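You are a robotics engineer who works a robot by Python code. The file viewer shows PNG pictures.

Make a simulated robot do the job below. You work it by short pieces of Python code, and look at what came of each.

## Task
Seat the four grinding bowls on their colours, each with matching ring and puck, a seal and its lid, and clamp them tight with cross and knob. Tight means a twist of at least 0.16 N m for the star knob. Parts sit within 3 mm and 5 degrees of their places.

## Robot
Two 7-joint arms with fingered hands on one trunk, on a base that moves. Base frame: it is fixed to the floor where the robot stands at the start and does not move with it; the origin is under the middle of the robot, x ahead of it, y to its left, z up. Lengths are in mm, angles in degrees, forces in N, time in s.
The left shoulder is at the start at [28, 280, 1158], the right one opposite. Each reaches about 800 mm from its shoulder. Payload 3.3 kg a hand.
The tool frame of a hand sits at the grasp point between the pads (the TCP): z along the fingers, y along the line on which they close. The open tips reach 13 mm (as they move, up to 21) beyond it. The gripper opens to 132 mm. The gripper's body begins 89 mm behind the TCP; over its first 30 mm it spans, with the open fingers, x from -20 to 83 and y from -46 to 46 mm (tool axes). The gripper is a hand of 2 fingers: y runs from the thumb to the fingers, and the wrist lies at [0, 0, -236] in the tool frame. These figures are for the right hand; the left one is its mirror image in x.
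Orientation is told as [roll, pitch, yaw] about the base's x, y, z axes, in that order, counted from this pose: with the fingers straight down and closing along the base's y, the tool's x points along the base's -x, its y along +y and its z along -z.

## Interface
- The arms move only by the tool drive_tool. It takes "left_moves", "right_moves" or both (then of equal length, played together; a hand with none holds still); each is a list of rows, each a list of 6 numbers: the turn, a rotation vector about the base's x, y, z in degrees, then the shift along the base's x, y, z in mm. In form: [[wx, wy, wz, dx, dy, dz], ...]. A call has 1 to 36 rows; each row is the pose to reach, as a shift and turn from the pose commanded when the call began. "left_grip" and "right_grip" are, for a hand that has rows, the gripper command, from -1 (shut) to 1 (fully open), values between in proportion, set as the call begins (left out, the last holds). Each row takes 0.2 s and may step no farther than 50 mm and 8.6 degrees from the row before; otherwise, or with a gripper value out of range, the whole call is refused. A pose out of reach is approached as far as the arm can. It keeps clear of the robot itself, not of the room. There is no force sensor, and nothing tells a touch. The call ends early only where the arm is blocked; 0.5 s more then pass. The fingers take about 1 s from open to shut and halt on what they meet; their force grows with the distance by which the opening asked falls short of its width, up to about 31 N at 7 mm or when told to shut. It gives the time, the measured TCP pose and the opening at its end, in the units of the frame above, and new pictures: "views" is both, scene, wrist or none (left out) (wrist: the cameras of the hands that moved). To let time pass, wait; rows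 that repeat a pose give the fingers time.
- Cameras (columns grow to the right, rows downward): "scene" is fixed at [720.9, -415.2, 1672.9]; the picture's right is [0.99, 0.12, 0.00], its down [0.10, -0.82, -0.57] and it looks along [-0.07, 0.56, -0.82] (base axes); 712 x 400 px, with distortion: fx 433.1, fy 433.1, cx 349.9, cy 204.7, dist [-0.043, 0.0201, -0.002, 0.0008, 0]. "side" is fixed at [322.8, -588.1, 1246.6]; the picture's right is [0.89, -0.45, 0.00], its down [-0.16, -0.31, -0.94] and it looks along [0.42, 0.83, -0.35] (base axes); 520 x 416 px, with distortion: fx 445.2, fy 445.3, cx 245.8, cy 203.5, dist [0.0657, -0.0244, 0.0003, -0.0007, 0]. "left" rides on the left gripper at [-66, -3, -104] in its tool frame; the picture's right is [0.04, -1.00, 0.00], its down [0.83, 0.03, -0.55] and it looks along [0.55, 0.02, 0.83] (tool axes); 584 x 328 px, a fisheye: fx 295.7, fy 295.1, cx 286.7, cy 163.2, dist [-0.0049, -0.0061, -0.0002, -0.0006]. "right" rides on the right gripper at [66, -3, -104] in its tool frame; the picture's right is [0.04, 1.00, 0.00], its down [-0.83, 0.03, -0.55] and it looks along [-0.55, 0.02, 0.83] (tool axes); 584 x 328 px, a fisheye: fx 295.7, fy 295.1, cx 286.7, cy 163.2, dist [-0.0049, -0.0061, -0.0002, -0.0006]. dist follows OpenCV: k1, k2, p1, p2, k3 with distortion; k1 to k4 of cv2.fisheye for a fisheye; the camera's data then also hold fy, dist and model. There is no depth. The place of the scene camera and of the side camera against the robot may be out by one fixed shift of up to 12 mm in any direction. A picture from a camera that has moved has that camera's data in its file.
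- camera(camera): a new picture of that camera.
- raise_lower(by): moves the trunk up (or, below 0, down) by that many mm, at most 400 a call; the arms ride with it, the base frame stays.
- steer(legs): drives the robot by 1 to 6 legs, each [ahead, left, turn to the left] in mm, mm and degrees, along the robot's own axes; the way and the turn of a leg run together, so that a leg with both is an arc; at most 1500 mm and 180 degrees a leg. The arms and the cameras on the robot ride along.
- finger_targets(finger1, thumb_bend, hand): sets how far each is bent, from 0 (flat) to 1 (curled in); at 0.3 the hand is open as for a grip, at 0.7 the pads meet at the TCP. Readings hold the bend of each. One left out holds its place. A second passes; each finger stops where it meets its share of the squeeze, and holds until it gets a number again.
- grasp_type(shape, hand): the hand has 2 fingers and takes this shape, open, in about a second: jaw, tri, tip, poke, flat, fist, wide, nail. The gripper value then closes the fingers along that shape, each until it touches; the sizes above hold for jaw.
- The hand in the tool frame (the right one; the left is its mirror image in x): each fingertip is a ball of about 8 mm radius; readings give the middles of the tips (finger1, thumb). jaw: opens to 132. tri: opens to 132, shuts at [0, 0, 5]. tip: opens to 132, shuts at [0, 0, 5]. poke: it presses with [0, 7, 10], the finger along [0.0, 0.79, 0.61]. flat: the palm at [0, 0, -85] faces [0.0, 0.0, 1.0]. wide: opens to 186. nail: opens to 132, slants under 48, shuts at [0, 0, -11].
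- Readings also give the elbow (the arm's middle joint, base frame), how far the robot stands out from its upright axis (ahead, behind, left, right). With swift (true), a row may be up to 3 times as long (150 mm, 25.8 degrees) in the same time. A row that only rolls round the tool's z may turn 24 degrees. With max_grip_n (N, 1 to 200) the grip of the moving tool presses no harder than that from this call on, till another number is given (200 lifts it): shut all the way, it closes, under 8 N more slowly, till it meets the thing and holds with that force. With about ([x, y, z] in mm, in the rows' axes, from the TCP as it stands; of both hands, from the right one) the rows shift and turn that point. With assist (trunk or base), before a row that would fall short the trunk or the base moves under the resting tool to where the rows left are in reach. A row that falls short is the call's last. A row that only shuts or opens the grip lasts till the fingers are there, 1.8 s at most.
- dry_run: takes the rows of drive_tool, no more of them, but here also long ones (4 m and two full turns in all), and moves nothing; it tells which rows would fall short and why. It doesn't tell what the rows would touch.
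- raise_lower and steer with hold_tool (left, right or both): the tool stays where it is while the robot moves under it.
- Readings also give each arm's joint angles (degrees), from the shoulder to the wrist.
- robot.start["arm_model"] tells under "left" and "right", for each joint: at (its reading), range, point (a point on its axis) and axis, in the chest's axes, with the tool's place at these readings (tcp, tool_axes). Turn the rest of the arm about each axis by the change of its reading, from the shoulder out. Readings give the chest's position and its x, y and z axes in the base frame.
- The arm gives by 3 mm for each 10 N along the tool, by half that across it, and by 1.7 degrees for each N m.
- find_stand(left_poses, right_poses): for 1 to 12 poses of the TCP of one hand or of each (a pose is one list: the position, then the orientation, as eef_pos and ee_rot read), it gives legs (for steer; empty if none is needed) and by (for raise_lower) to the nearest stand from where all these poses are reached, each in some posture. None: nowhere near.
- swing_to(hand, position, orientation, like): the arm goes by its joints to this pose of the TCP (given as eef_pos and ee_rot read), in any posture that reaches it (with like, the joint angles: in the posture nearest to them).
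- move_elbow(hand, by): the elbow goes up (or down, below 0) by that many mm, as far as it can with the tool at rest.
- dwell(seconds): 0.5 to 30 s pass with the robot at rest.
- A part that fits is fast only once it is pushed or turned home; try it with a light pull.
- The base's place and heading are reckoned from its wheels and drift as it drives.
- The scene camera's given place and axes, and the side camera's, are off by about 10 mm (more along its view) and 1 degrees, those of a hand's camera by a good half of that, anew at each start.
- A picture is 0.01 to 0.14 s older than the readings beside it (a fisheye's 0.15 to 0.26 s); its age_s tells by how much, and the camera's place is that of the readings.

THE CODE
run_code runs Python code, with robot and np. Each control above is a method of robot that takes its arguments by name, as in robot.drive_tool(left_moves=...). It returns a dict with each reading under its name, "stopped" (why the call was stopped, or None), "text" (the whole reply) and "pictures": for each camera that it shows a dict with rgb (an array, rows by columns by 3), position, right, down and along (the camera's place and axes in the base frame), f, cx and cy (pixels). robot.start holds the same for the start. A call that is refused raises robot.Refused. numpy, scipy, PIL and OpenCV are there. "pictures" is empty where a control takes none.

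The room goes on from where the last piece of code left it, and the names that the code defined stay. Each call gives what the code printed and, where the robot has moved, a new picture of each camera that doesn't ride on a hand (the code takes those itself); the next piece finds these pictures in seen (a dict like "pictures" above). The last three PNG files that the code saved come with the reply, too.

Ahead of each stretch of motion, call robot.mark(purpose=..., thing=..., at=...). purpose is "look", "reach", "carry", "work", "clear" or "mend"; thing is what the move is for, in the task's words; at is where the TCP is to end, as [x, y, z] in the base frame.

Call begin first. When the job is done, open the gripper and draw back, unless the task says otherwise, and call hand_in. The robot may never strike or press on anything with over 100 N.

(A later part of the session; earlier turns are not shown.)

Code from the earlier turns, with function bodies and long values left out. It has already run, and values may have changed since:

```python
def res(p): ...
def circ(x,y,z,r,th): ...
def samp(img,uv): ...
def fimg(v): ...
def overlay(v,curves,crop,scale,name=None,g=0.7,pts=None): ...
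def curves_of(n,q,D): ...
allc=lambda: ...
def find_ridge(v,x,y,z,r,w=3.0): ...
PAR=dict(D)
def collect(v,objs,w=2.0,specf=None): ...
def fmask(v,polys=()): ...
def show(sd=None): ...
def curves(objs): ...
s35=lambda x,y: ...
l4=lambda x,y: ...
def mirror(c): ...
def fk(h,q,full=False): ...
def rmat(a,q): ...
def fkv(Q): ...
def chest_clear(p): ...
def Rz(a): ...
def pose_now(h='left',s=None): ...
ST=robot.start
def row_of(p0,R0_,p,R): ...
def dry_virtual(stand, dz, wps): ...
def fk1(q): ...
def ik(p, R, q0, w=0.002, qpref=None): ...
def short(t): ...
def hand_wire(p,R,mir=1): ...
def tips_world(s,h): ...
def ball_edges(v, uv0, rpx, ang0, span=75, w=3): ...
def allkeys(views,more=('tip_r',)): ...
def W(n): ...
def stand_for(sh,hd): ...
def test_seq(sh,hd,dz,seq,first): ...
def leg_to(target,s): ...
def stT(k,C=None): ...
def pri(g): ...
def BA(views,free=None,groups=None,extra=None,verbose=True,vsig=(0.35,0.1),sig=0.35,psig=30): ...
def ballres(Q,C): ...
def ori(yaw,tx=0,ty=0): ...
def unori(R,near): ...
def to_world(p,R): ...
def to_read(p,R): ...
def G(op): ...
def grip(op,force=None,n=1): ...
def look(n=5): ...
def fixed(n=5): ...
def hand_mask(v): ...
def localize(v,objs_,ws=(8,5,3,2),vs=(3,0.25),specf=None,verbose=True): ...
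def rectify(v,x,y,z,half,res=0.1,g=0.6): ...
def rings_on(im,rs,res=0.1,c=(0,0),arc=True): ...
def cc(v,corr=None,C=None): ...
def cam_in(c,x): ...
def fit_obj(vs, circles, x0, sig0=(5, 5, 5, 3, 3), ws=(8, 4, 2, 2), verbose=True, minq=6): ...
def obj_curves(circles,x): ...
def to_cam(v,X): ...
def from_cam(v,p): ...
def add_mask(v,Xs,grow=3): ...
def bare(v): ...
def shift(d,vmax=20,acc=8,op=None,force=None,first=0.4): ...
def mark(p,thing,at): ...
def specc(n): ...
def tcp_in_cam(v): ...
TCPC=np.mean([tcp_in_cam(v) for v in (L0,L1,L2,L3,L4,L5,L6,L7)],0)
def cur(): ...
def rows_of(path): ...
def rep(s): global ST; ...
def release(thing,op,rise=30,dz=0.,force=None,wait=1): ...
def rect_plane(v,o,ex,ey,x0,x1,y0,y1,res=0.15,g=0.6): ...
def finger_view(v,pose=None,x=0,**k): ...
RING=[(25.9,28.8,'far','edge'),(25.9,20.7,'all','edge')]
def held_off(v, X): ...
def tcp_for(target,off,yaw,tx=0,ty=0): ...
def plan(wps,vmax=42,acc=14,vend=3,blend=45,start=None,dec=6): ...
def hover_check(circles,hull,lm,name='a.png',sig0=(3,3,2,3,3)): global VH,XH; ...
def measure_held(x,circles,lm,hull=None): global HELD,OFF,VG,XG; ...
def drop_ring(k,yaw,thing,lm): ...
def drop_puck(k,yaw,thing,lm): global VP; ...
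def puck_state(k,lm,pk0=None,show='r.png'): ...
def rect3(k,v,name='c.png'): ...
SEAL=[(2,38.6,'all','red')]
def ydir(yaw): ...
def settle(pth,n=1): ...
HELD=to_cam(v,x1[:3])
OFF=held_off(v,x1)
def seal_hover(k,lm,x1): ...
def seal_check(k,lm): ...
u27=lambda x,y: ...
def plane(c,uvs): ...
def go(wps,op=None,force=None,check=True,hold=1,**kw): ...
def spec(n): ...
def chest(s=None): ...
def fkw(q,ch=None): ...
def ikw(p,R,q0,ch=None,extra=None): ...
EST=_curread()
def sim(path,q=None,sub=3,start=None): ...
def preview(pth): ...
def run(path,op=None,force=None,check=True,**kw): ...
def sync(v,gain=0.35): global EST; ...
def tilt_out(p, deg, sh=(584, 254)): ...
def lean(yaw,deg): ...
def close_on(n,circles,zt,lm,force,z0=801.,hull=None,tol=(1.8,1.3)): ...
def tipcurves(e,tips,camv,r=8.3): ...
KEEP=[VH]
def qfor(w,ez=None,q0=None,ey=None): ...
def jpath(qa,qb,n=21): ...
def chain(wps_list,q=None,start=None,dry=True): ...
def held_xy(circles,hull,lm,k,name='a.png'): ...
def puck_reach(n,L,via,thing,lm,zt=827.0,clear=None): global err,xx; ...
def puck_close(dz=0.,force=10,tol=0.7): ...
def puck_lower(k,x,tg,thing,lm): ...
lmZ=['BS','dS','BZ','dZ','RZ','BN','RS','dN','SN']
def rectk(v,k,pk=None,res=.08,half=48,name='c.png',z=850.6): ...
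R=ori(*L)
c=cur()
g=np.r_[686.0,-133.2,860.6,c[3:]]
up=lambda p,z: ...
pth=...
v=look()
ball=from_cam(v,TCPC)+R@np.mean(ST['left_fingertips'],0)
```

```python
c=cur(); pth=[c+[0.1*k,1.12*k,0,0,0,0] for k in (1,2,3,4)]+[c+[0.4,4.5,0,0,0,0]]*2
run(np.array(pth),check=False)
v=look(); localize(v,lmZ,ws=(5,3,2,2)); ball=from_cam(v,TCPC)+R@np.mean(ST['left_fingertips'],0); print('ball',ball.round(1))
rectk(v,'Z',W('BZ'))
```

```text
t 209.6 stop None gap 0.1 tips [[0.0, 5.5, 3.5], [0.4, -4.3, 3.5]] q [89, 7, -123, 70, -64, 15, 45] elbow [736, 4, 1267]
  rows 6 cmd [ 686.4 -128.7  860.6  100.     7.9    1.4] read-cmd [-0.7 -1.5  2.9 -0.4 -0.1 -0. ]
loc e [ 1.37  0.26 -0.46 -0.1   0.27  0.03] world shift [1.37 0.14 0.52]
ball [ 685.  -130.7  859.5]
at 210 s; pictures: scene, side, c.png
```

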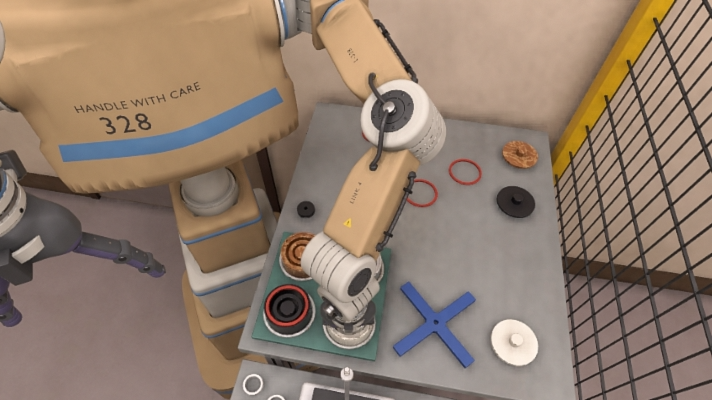

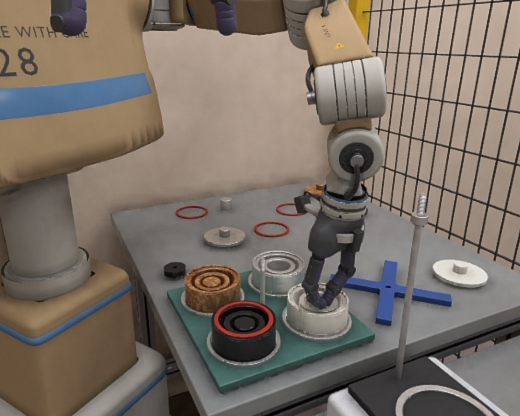

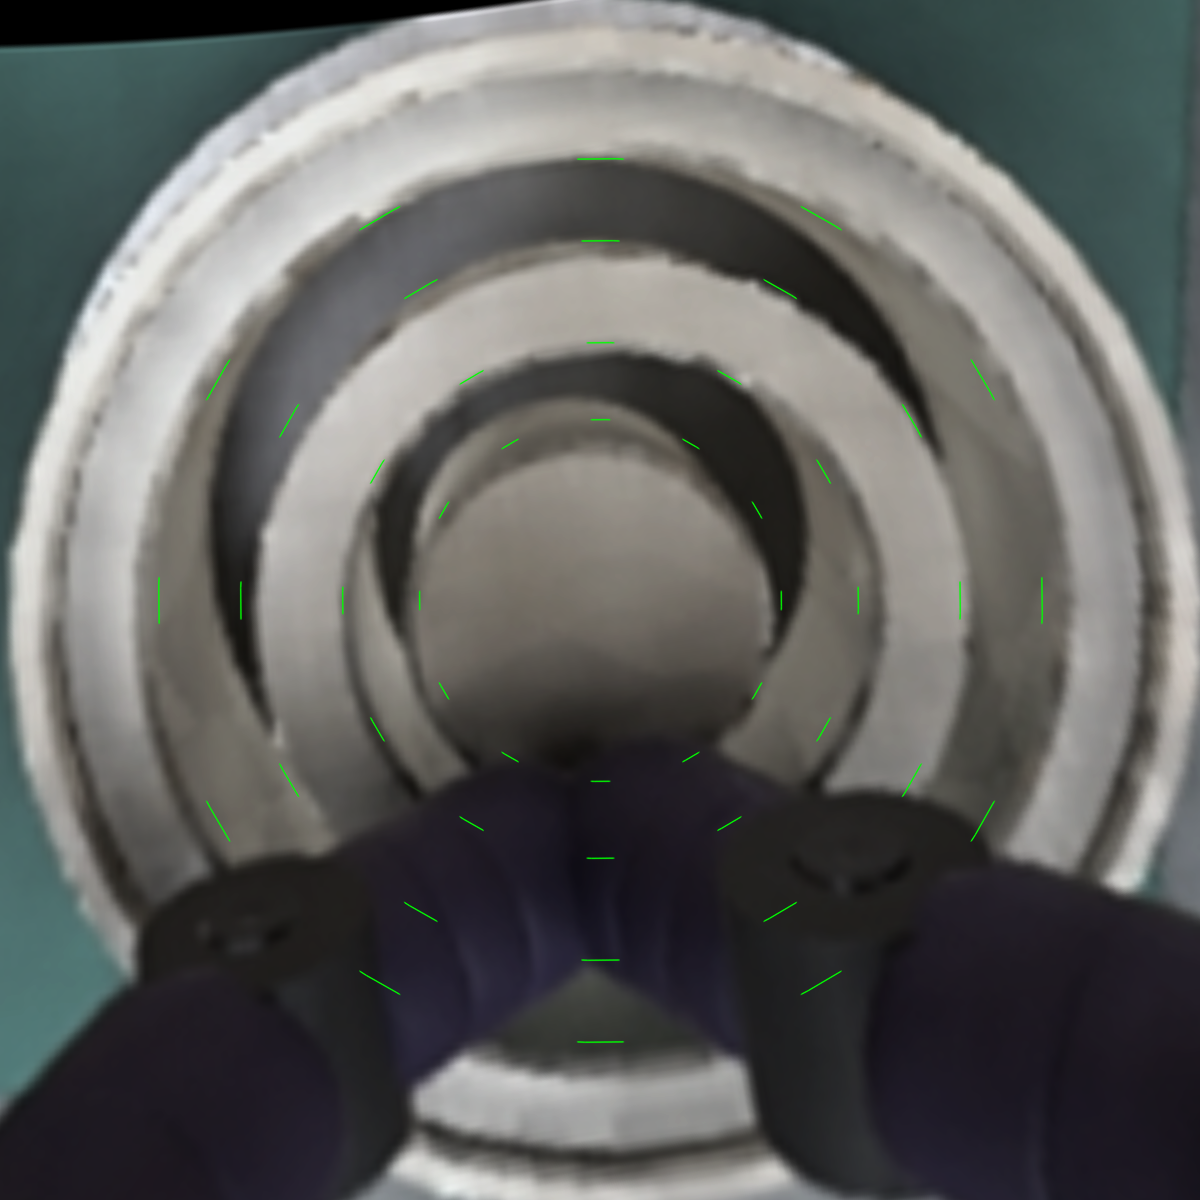

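```python
c=cur(); pth=[c+[0.5*k,1.05*k,0,0,0,0] for k in (1,2)]+[c+[1.0,2.1,0,0,0,0]]*2
run(np.array(pth),check=False)
v=look(); localize(v,lmZ,ws=(5,3,2,2)); ball=from_cam(v,TCPC)+R@np.mean(ST['left_fingertips'],0); print('ball',ball.round(1))
rectk(v,'Z',W('BZ'))
```

```text
t 210.4 stop None gap 0.1 tips [[0.0, 5.5, 3.5], [0.4, -4.3, 3.5]] q [90, 7, -122, 71, -64, 15, 45] elbow [737, 10, 1268]
  rows 4 cmd [ 687.4 -126.6  860.6  100.     7.9    1.4] read-cmd [-0.6 -2.6  1.9 -0.4 -0.1  0.1]
loc e [ 0.78 -0.76 -1.76 -0.17  0.21 -0.02] world shift [0.6  1.54 1.25]
ball [ 685.9 -128.2  859.6]
at 210 s; pictures: scene, side, c.png
```

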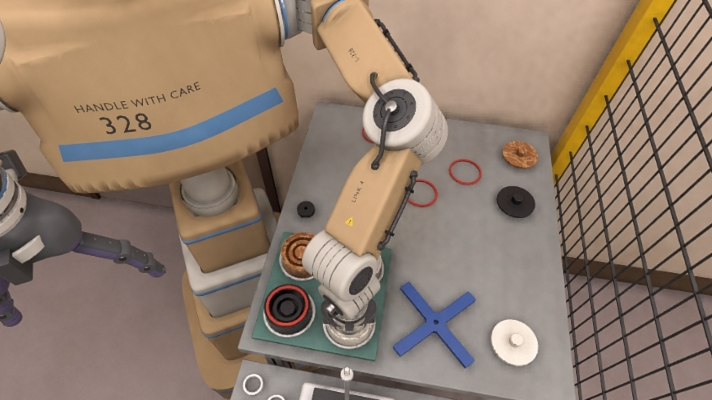

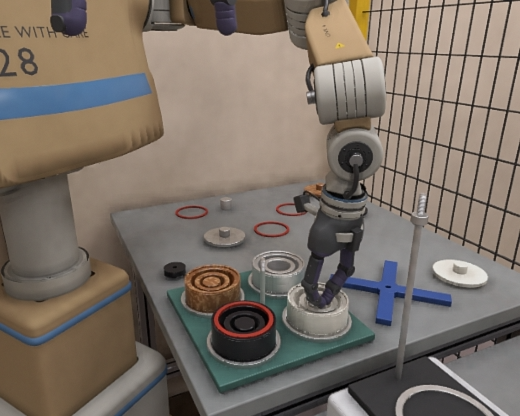

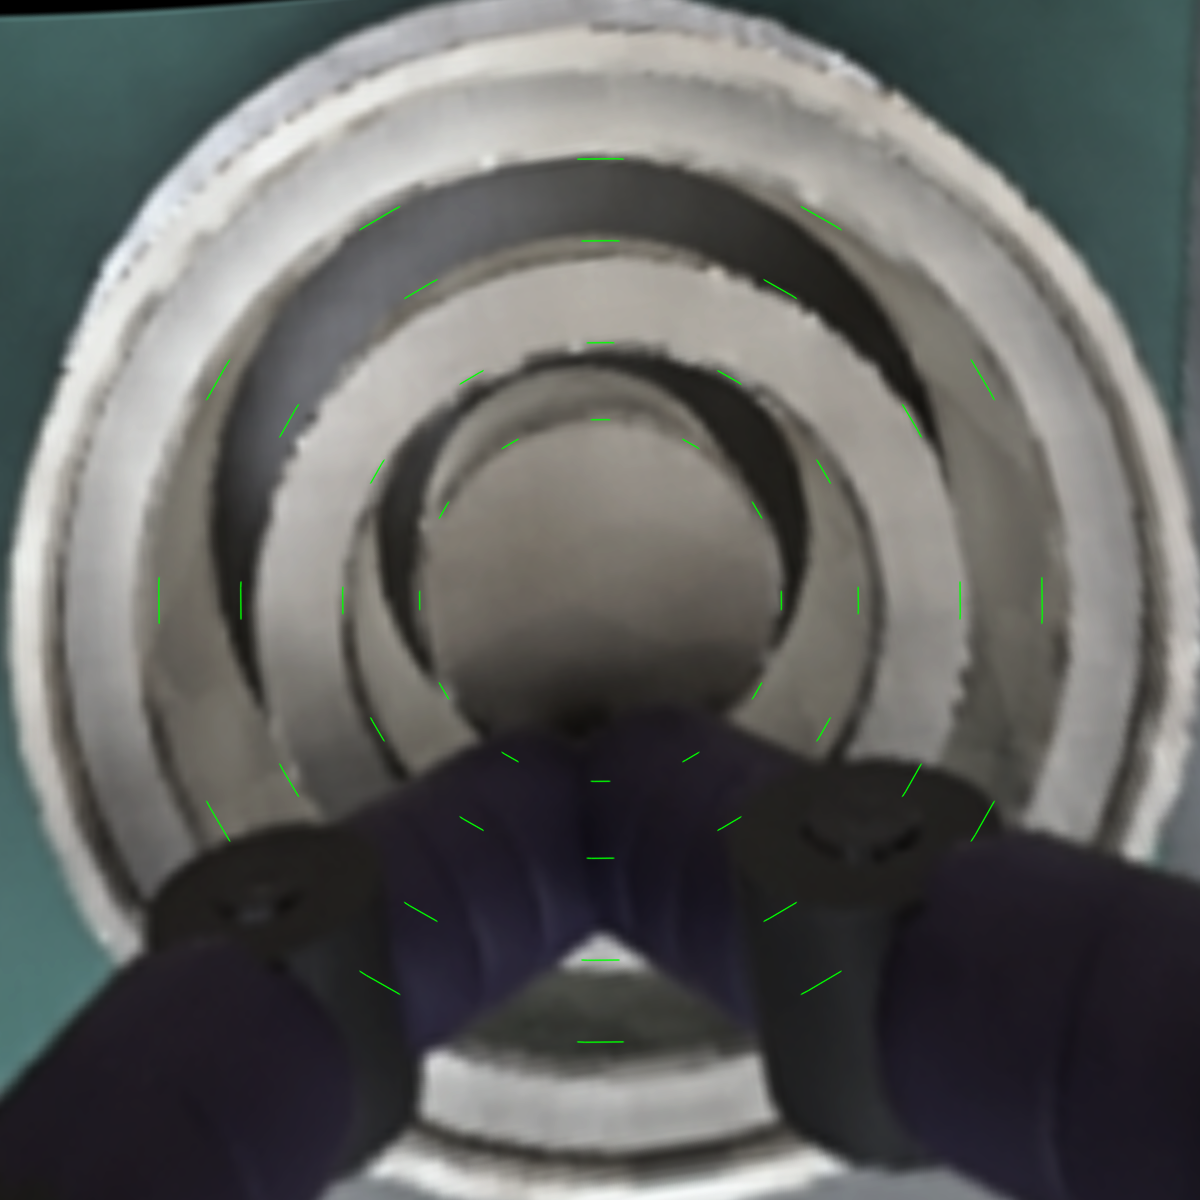

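```python
c=cur()
mark('clear','zirconia puck',np.r_[c[:2],900])
pth=np.vstack([[c+[0,-1.5,2,0,0,0],c+[0,-2,7,0,0,0]],plan([[700,-122,905,108,3,1]],start=c+[0,-2,7,0,0,0],vmax=25,acc=14,dec=12)])
run(pth)
v=look(); localize(v,lmZ,ws=(5,3,2,2)); sync(v)
xp=fit_obj(v,[(25.7,14.4,'all','edge')],[*W('BZ'),825],sig0=(2,2,.2,.2,.2),ws=(3,2,2)); xr=fit_obj(v,RING,[*W('RZ'),825],sig0=(2,2,.2,.2,.2),ws=(3,2,2)); print(xp[:2]-W('BZ'),xr[:2]-W('BZ')); rectk(v,'Z',xp); KEEP.append(v)
for y1,y2 in ((170,160),(185,170),(155,150)):
    t=np.r_[W('s2')+38.5*ydir(y1),797,y1,0,0]; t2=np.r_[W('BZ')+39*ydir(y2),852,y2,0,0]; print(y1,y2)
    chain([[[800,0,905,130,0,0],up(t,850),t],[up(t,850),[790,20,890,y2,0,0],np.r_[t2[:2]+[60,10],890,t2[3:]],up(t2,885),t2]])
```

```text
t 212.1 stop None gap 0.1 tips [[0.2, 5.1, 5.4], [-0.1, -5.8, 3.2]] q [97, 16, -120, 86, -64, 10, 58] elbow [773, 34, 1304]
  rows 6 cmd [ 700. -122.  905.  108.    3.    1.] read-cmd [ 0.6  0.4 -0.3 -0.2  0.1  0.1]
loc e [ 0.71 -1.21  3.19 -0.19  0.33 -0.02] world shift [ 0.82 -0.36 -3.37]
cam-est [-0.4  0.2 -2.6] read-est [ 0.6  0.4 -0.3]
obj [ 686.35 -112.86  824.99    0.01   -0.  ] sd [0.21 0.22 0.2  0.2  0.2 ] n [49] med 0.3
obj [ 687.35 -113.81  825.02   -0.01   -0.01] sd [0.2  0.19 0.19 0.2  0.2 ] n [20, 49] med 0.25
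[-0.15432029  0.33924737] [ 0.8467773  -0.60540379]
170 160
  n 15 elb y max 356.0 q [84, 79, -138, 117, -39, -24, 77] err 0.0
  n 16 elb y max 357.0 q [87, 9, -118, 76, -61, 3, 108] err 0.0
  dry ok
185 170
  n 16 elb y max 358.0 q [84, 80, -137, 116, -39, -22, 91] err 0.0
  n 16 elb y max 359.0 q [87, 9, -118, 75, -61, 4, 117] err 0.0
  dry ok
155 150
  n 15 elb y max 357.0 q [83, 79, -139, 119, -38, -25, 63] err 0.0
  n 16 elb y max 358.0 q [88, 9, -118, 78, -61, 3, 100] err 0.0
  dry ok
at 212 s; pictures: scene, side, c.png
```

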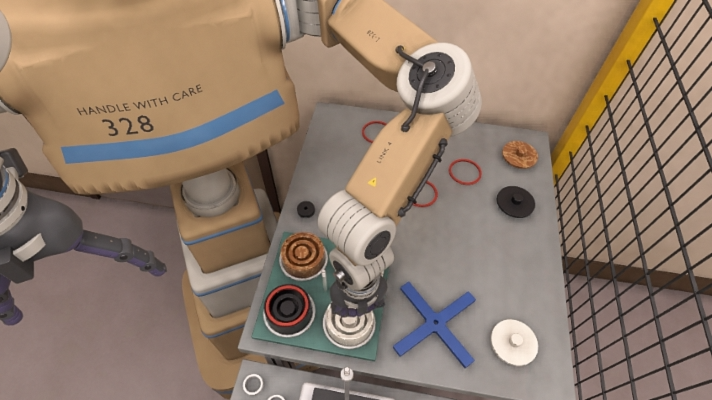

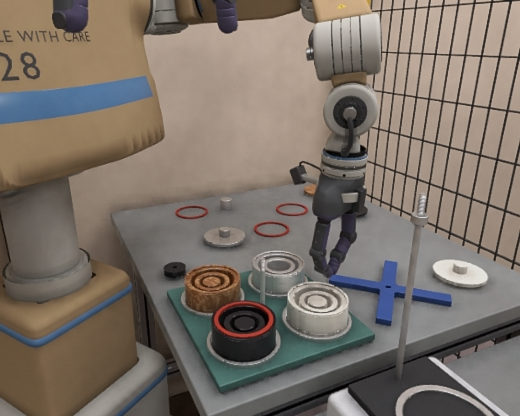

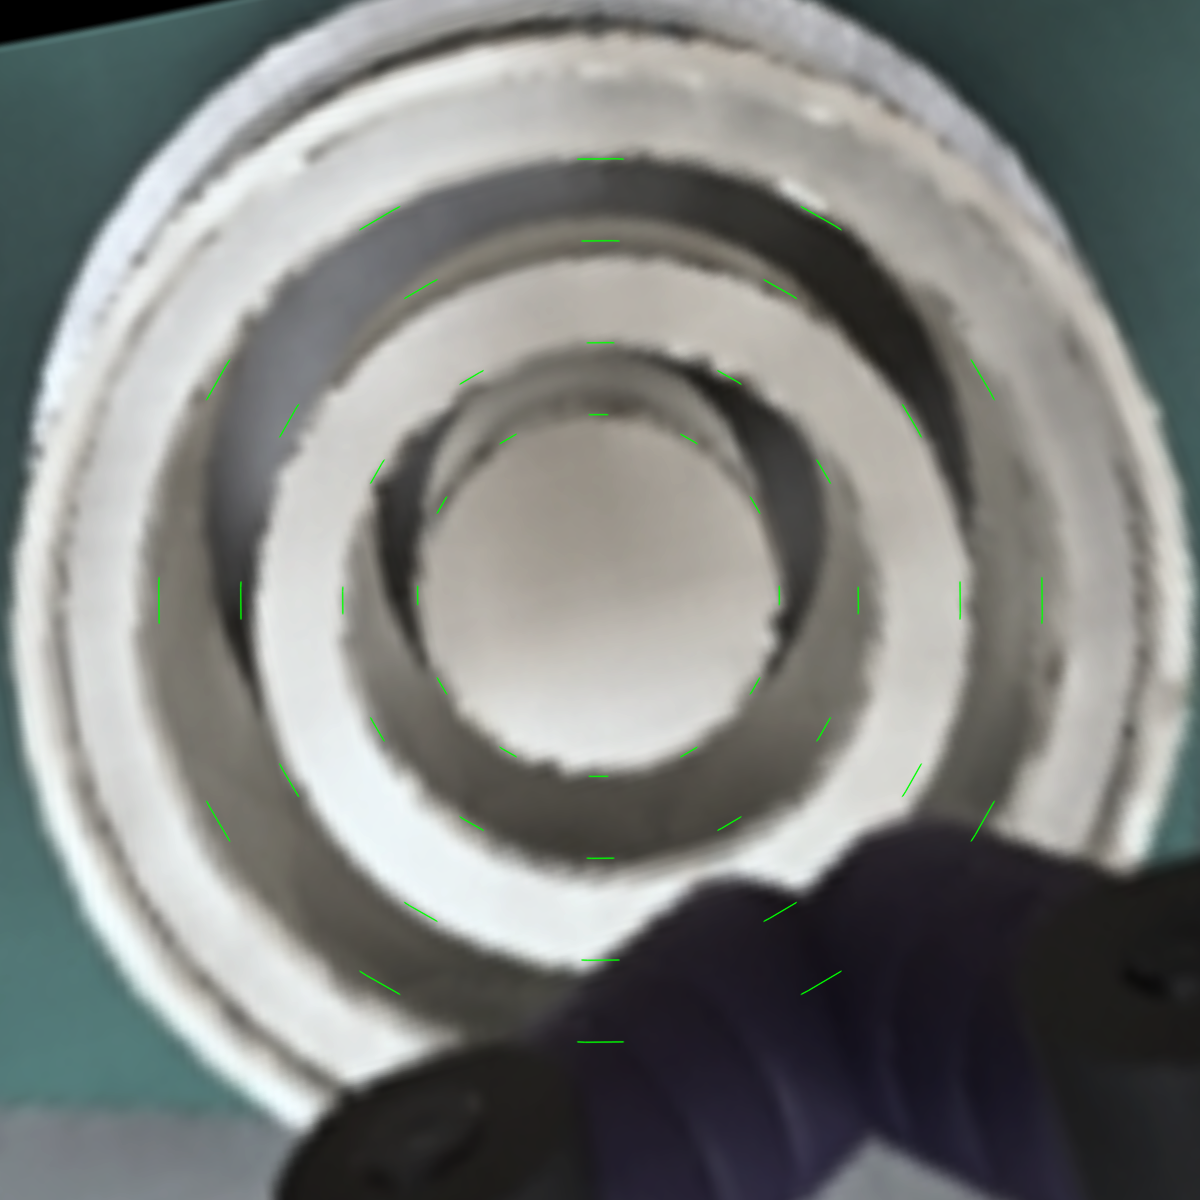

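```python
y1=155; t=np.r_[W('s2')+38.5*ydir(y1),797,y1,0,0]
mark('reach','seal',t)
s=robot.grasp_type(shape='nail',hand='left'); rep(s)
pth=settle(plan([[790,10,900,130,0,0],up(t,850),up(t,806)],blend=35),1); preview(pth)
run(pth,op=16,force=20)
lm=['s3','lS','pS','s4','lN']
v=look(); localize(v,lm+['s2'],ws=(8,5,3,2)); tr=sync(v); xs=fit_obj(v,SEAL,[*W('s2'),801],sig0=(5,5,.5,.3,.3)); print((xs[:2]+38.5*ydir(y1)-tr[:2]).round(1))
overlay(v,curves(lm)+obj_curves(SEAL,xs),(0,0,584,328),2.7,'a.png');
```

```text
t 213.0 stop None gap 122.6 tips [[-0.4, 70.1, 6.8], [-0.5, -71.1, 5.5]] q [97, 16, -120, 86, -64, 10, 58] elbow [775, 34, 1302]
elbow y max 362.0 end q [85, 81, -139, 121, -41, -25, 63] elbow [ 859.  340. 1258.] err 0.0 | ok
t 217.4 stop None gap 16.7 tips [[0.1, 15.5, -11.6], [0.9, -17.1, -11.4]] q [75, 82, -126, 121, -44, -26, 62] elbow [856, 348, 1250]
  rows 15 cmd [798.6 208.  806.  155.    0.    0. ] read-cmd [ 0.3 -0.7 -1.  -0.5 -0.   0.1]
loc e [-0.11  0.05 -0.14  0.08 -0.09 -0.03] world shift [-0.09 -0.08  0.14]
cam-est [0.5 0.5 0.4] read-est [ 0.3 -0.7 -1. ]
obj [814.79 242.93 800.98   0.01   0.01] sd [0.17 0.13 0.32 0.28 0.28] n [43] med 0.11
[-0.5 -0.5]
at 217 s; pictures: scene, side, a.png
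```

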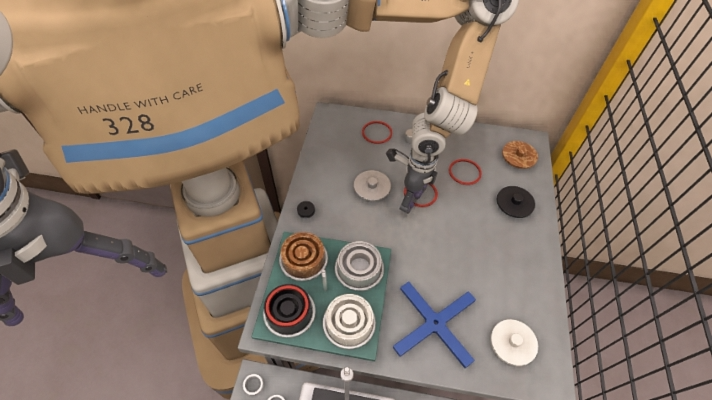

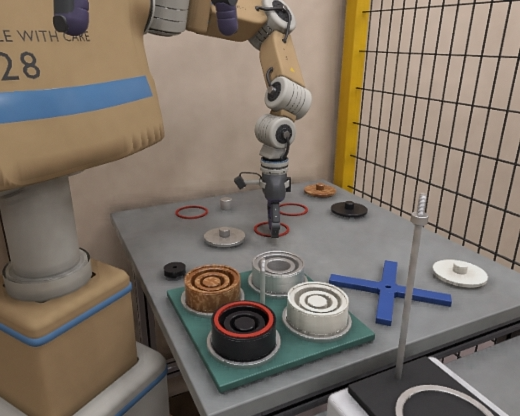

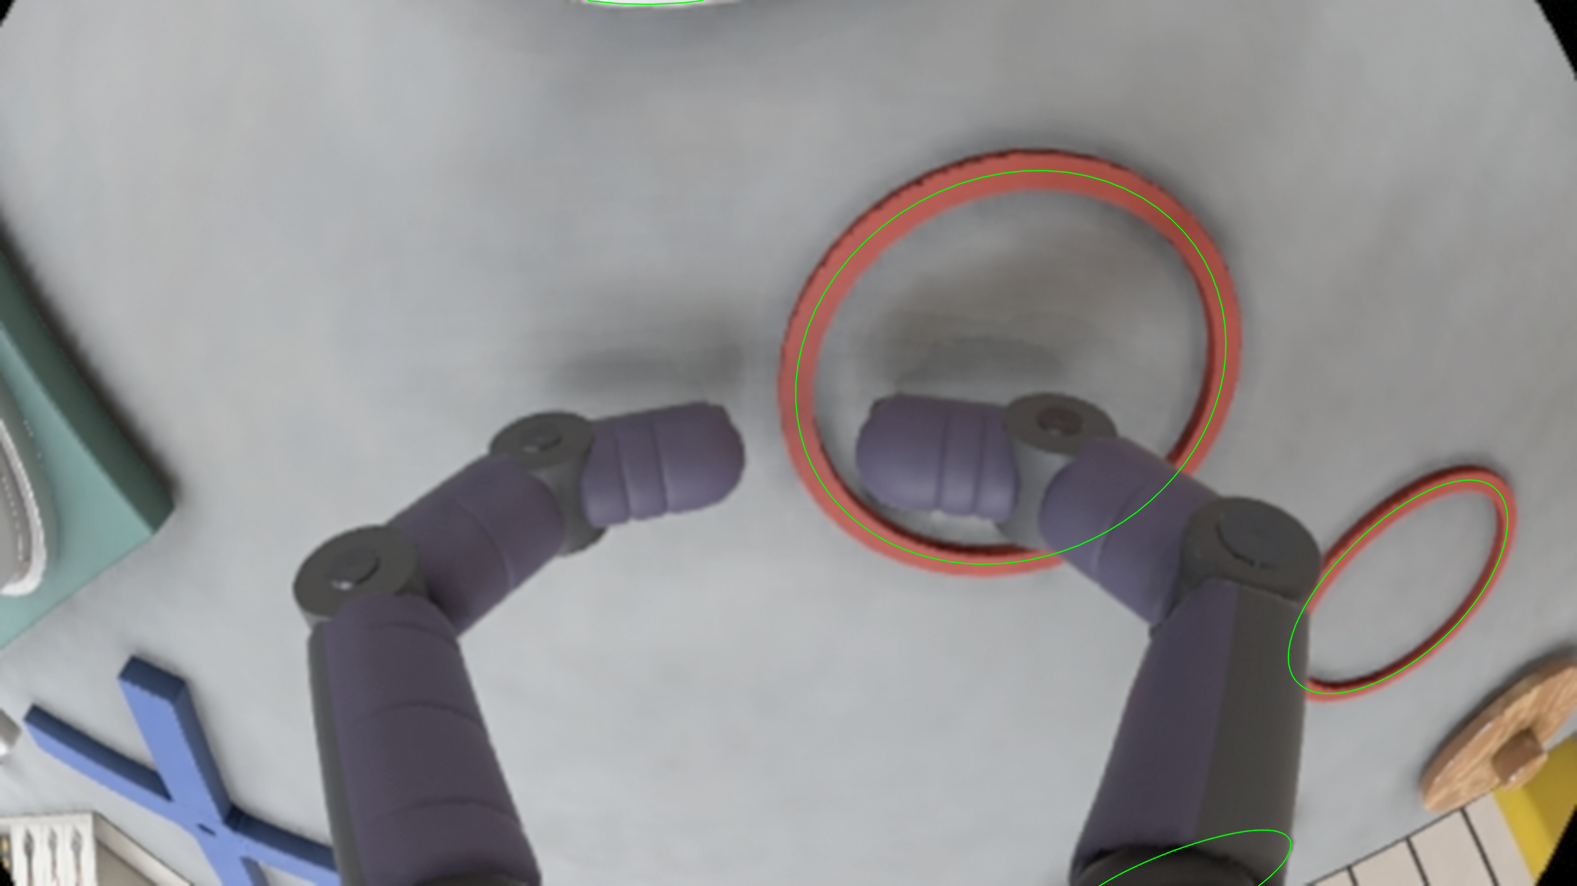

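```python
def seal_take(xs,yaw,lm,zt=797.):
    global HELD,OFF,XS
    c=cur(); t=np.r_[xs[:2]+38.5*ydir(yaw),zt,yaw,0,0]; t[:2]=c[:2]+0.7*(t[:2]-c[:2])
    run(np.array([up(t,801.5),up(t,798.5),t]),check=False)
    grip(0,force=5)
    mark('carry','seal',up(t,829))
    run(np.array([up(t,z) for z in (805,813,821,829)]),check=False)
    v=look(); localize(v,lm,ws=(8,5,3,2),vs=(4,.25)); R=ori(*EST[3:]); x0=np.r_[from_cam(v,TCPC)+R@[-1,-39,0.6],0,0]
    sag=-7*np.array([np.cos(np.radians(yaw)),np.sin(np.radians(yaw))])*-1; x0[3:]=sag
    x=fit_obj(v,SEAL,x0,sig0=(5,5,8,10,10),ws=(12,6,3,2)); HELD=to_cam(v,x[:3]); OFF=held_off(v,x); XS=x; print('x0',x0.round(1),'OFF',OFF.round(1))
    overlay(v,curves(lm)+obj_curves(SEAL,x),(0,0,584,328),2.2,'g.png')
seal_take(xs,y1,lm)
```

```text
t 218.3 stop None gap 16.7 tips [[0.1, 15.5, -11.6], [0.9, -17.1, -11.4]] q [74, 80, -127, 119, -41, -26, 62] elbow [860, 338, 1248]
  rows 3 cmd [798.6 208.1 797.  155.    0.    0. ] read-cmd [ 0.2 -0.5 -1.4 -0.5 -0.   0.1]
t 219.6 stop None gap 1.3 tips [[-0.5, 6.5, -11.0], [0.1, -10.1, -10.8]] q [74, 81, -127, 119, -41, -26, 62] elbow [856, 342, 1250]
t 220.8 stop None gap 0.5 tips [[-0.5, 6.5, -11.0], [0.1, -10.1, -10.8]] q [78, 86, -123, 125, -50, -25, 65] elbow [851, 363, 1256]
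  rows 4 cmd [798.6 208.1 829.  155.    0.    0. ] read-cmd [ 0.1 -2.  -0.9 -0.5 -0.2  0. ]
loc e [-0.81 -1.49  1.9  -0.03  0.01  0.  ] world shift [-0.54 -0.64 -2.41]
obj [815.12 242.34 829.01  -1.1    0.38] sd [0.74 0.49 2.05 2.   1.01] n [36] med 0.14
x0 [813.9 242.2 825.5  -6.3   3. ] OFF [  0.1 -39.7  -2.9]
at 221 s; pictures: scene, side, g.png
```

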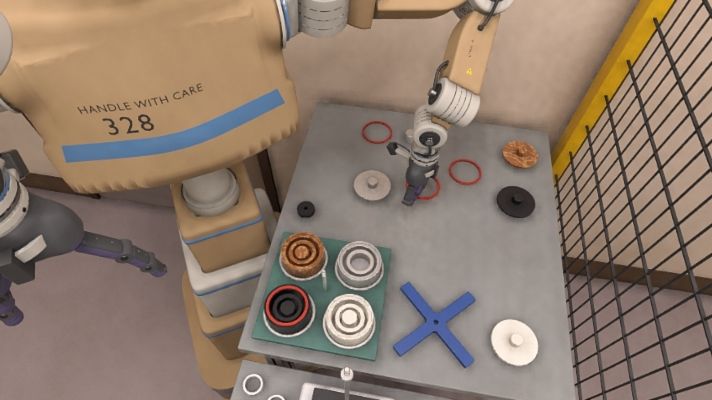

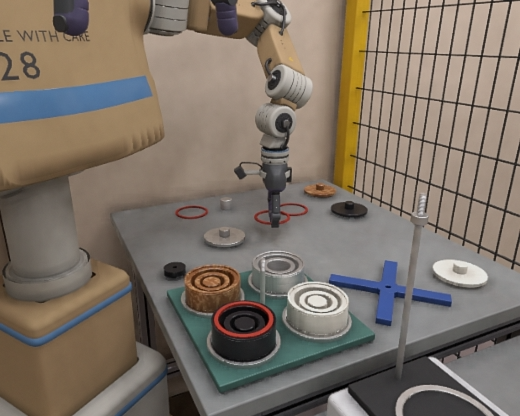

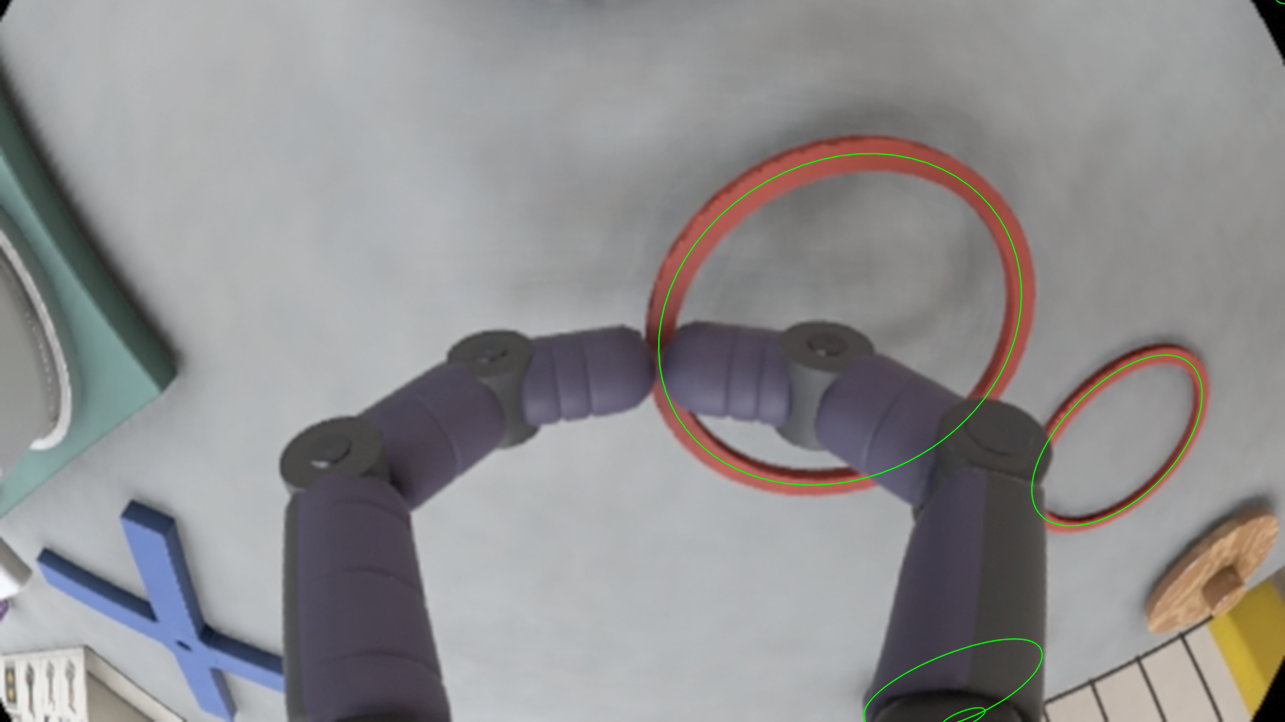

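```python
y2=150; t=tcp_for([*W('BZ'),868],OFF,y2); c=cur(); print(t)
mark('carry','seal',up(t,852))
pth=settle(plan([[797,170,880,153,0,0],[770,-70,888,y2,0,0],up(t,886),t],vmax=28,acc=8,blend=45),2); preview(pth); run(pth)
lmZ=['BS','dS','BZ','dZ','RZ','BN','RS','dN','SN']
v,x,tr=seal_hover('Z',lmZ,XS); print('seal-bowl',(x[:2]-W('BZ')).round(2)); KEEP.append(v)
```

```text
[ 666.59053265 -147.50693233  865.13573327  150.            0.            0.        ]
elbow y max 361.0 end q [85, 11, -109, 77, -69, -1, 96] elbow [ 752.   18. 1244.] err 0.0 | ok
t 226.0 stop None gap 0.3 tips [[-0.5, 6.5, -11.0], [0.1, -10.1, -10.8]] q [84, 11, -108, 77, -70, -2, 96] elbow [752, 20, 1244]
  rows 22 cmd [ 666.6 -147.5  865.1  150.     0.     0. ] read-cmd [-0.3 -1.  -1.1 -0.1 -0.1 -0. ]
loc e [-0.54  0.15 -1.29 -0.06 -0.09  0.03] world shift [-0.78 -0.14  1.16]
cam-est [ 0.3 -0.7  0.2] read-est [-0.3 -1.  -1.1]
pred [ 686.6 -113.8  868.3   -1.1    0.4]
obj [ 686.59 -113.99  866.04   -2.84    2.06] sd [0.78 0.42 2.01 1.81 0.88] n [36] med 0.1
obj [ 687.13 -113.7   864.66   -2.04    1.71] sd [0.29 0.21 0.56 0.69 0.69] n [36, 22, 31] med 0.14
seal-bowl [ 0.63 -0.5 ]
at 226 s; pictures: scene, side, a.png, b.png
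```

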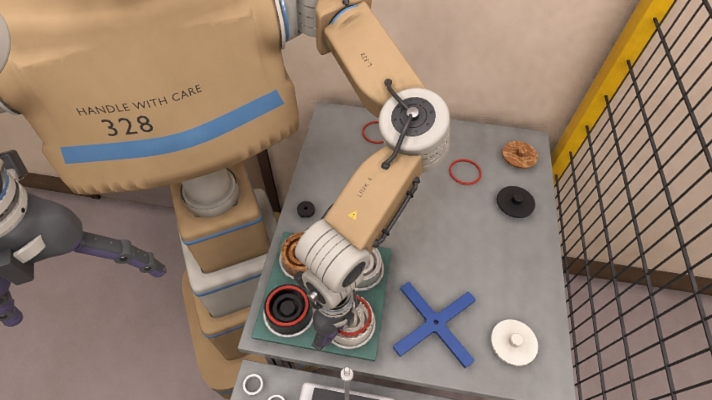

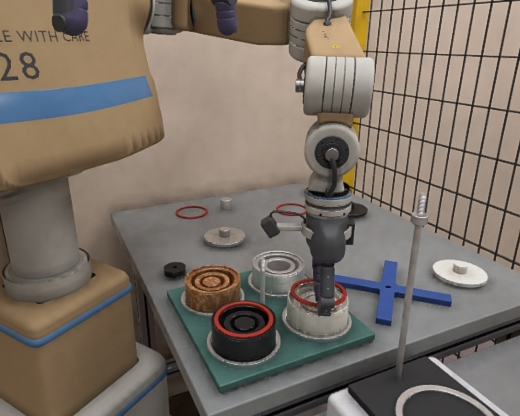

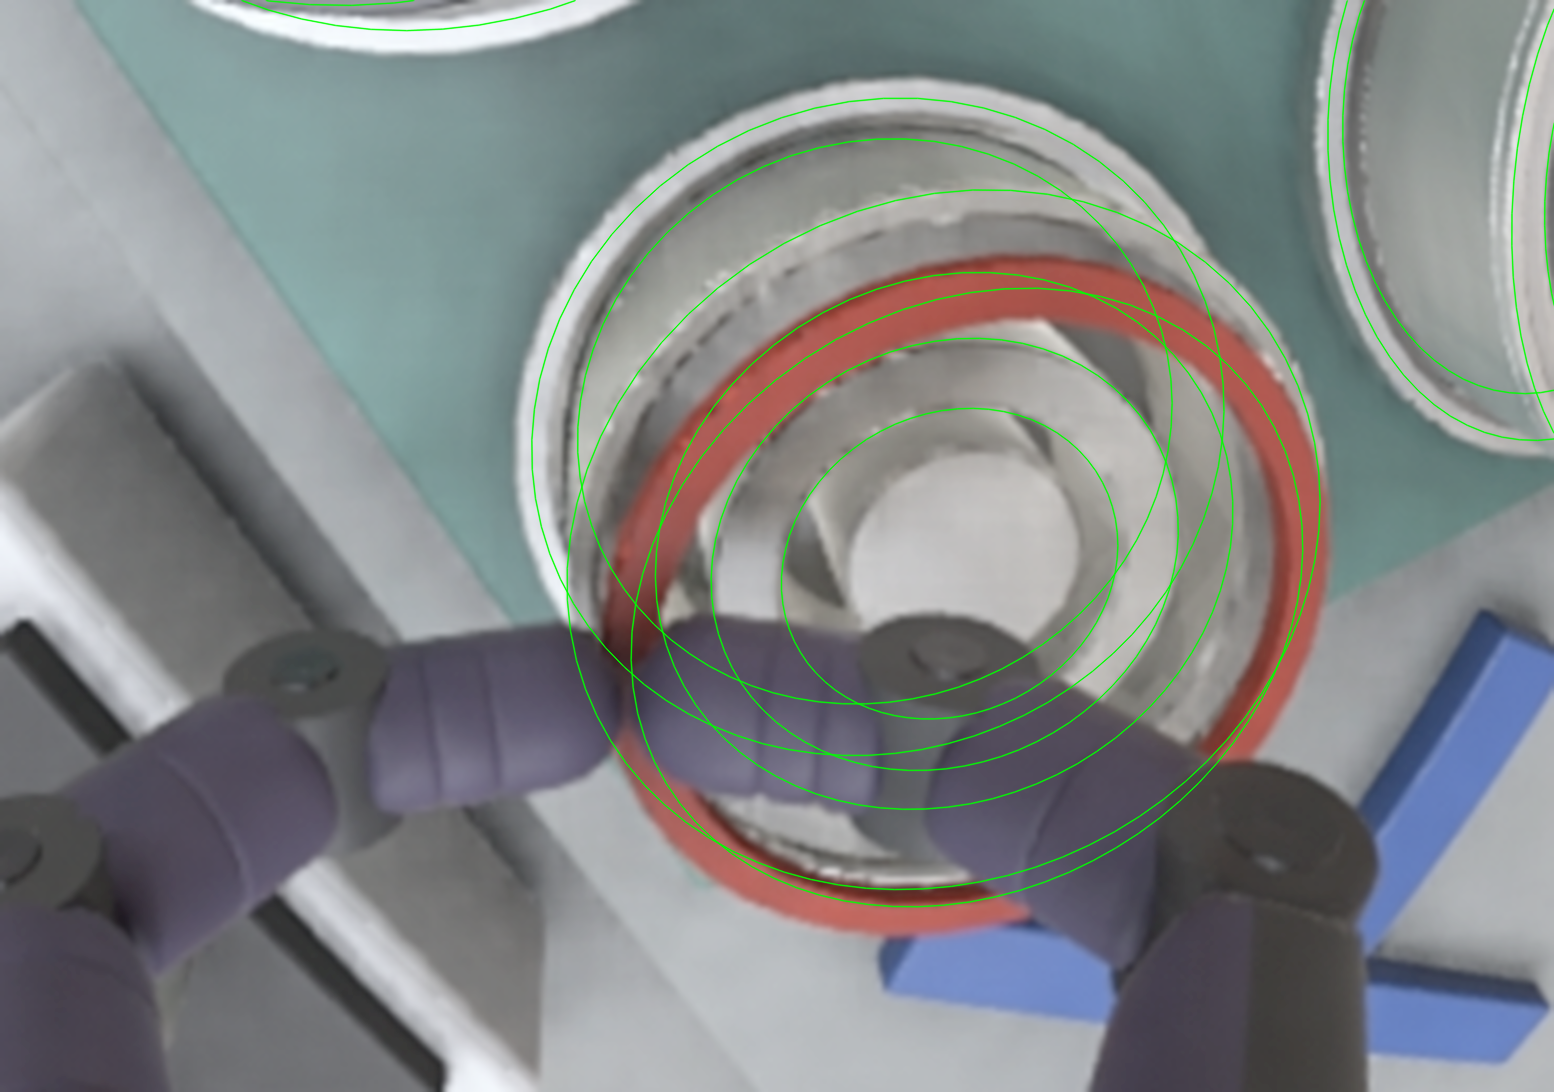

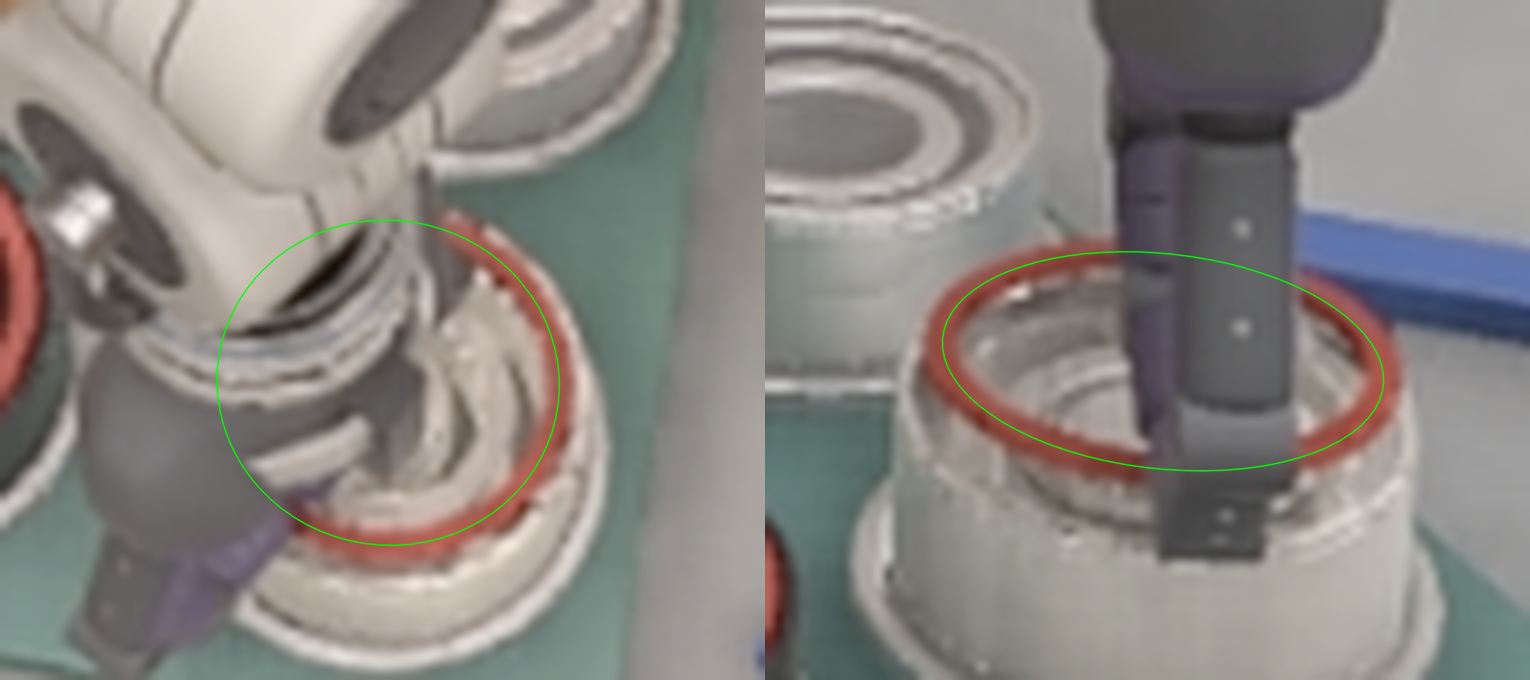

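```python
def seal_down(k,x,lm,zt=852.,d=None):
    c=cur(); d=-0.8*(x[:2]-W('B'+k)) if d is None else np.array(d); t=c.copy(); t[:2]+=d; t[2]=zt
    go([up(t,c[2]-4),t],vmax=8,acc=4,blend=3,hold=1)
    v=look(); localize(v,lm,ws=(5,3,2,2),verbose=False); S,D_=fixed(6)
    x=fit_obj([v,S,D_],SEAL,[*W('B'+k),856,0,0],sig0=(5,5,4,5,5),ws=(6,3,2,2)); print('before release',(x[:2]-W('B'+k)).round(2))
    if np.linalg.norm(x[:2]-W('B'+k))>1.3:
        overlay(v,curves(lm)+obj_curves(SEAL,x),(150,0,520,260),4.2,'a.png'); raise RuntimeError('off')
    release('seal',14,rise=22)
    v,x=seal_check(k,lm); PAR['S'+k+'x'],PAR['S'+k+'y']=x[:2]; KEEP.append(v); return v,x
v,x=seal_down('Z',x,lmZ,d=(-0.35,0.55))
```

```text
t 226.9 stop None gap 0.5 tips [[-0.5, 6.5, -11.0], [0.1, -10.1, -10.8]] q [83, 11, -108, 76, -69, -3, 95] elbow [750, 16, 1236]
  rows 4 cmd [ 666.4 -147.2  852.   150.     0.     0. ] read-cmd [ 0.1 -0.2  1.4 -0.1 -0.   0.1]
obj [ 687.03 -112.92  855.26   -0.34    1.45] sd [0.32 0.21 0.65 0.73 0.75] n [36, 22, 32] med 0.16
before release [0.53 0.28]
t 228.8 stop None gap 15.1 tips [[0.3, 14.5, -10.8], [-0.7, -16.5, -11.6]] q [85, 12, -107, 78, -72, -2, 97] elbow [756, 20, 1246]
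  rows 4 cmd [ 666.4 -147.2  874.   150.     0.     0. ] read-cmd [ 1.9 -0.5  0.4 -0.1 -0.1 -0. ]
loc e [ 0.68 -0.29 -0.87 -0.04 -0.11  0.1 ] world shift [-0.24  0.96  0.57]
obj [ 686.41 -112.45  854.95    0.22    0.26] sd [0.23 0.17 0.41 0.73 0.72] n [45, 22, 33] med 0.12
bowl [ 686.5 -113.2]
at 229 s; pictures: scene, side, a.png, b.png
```

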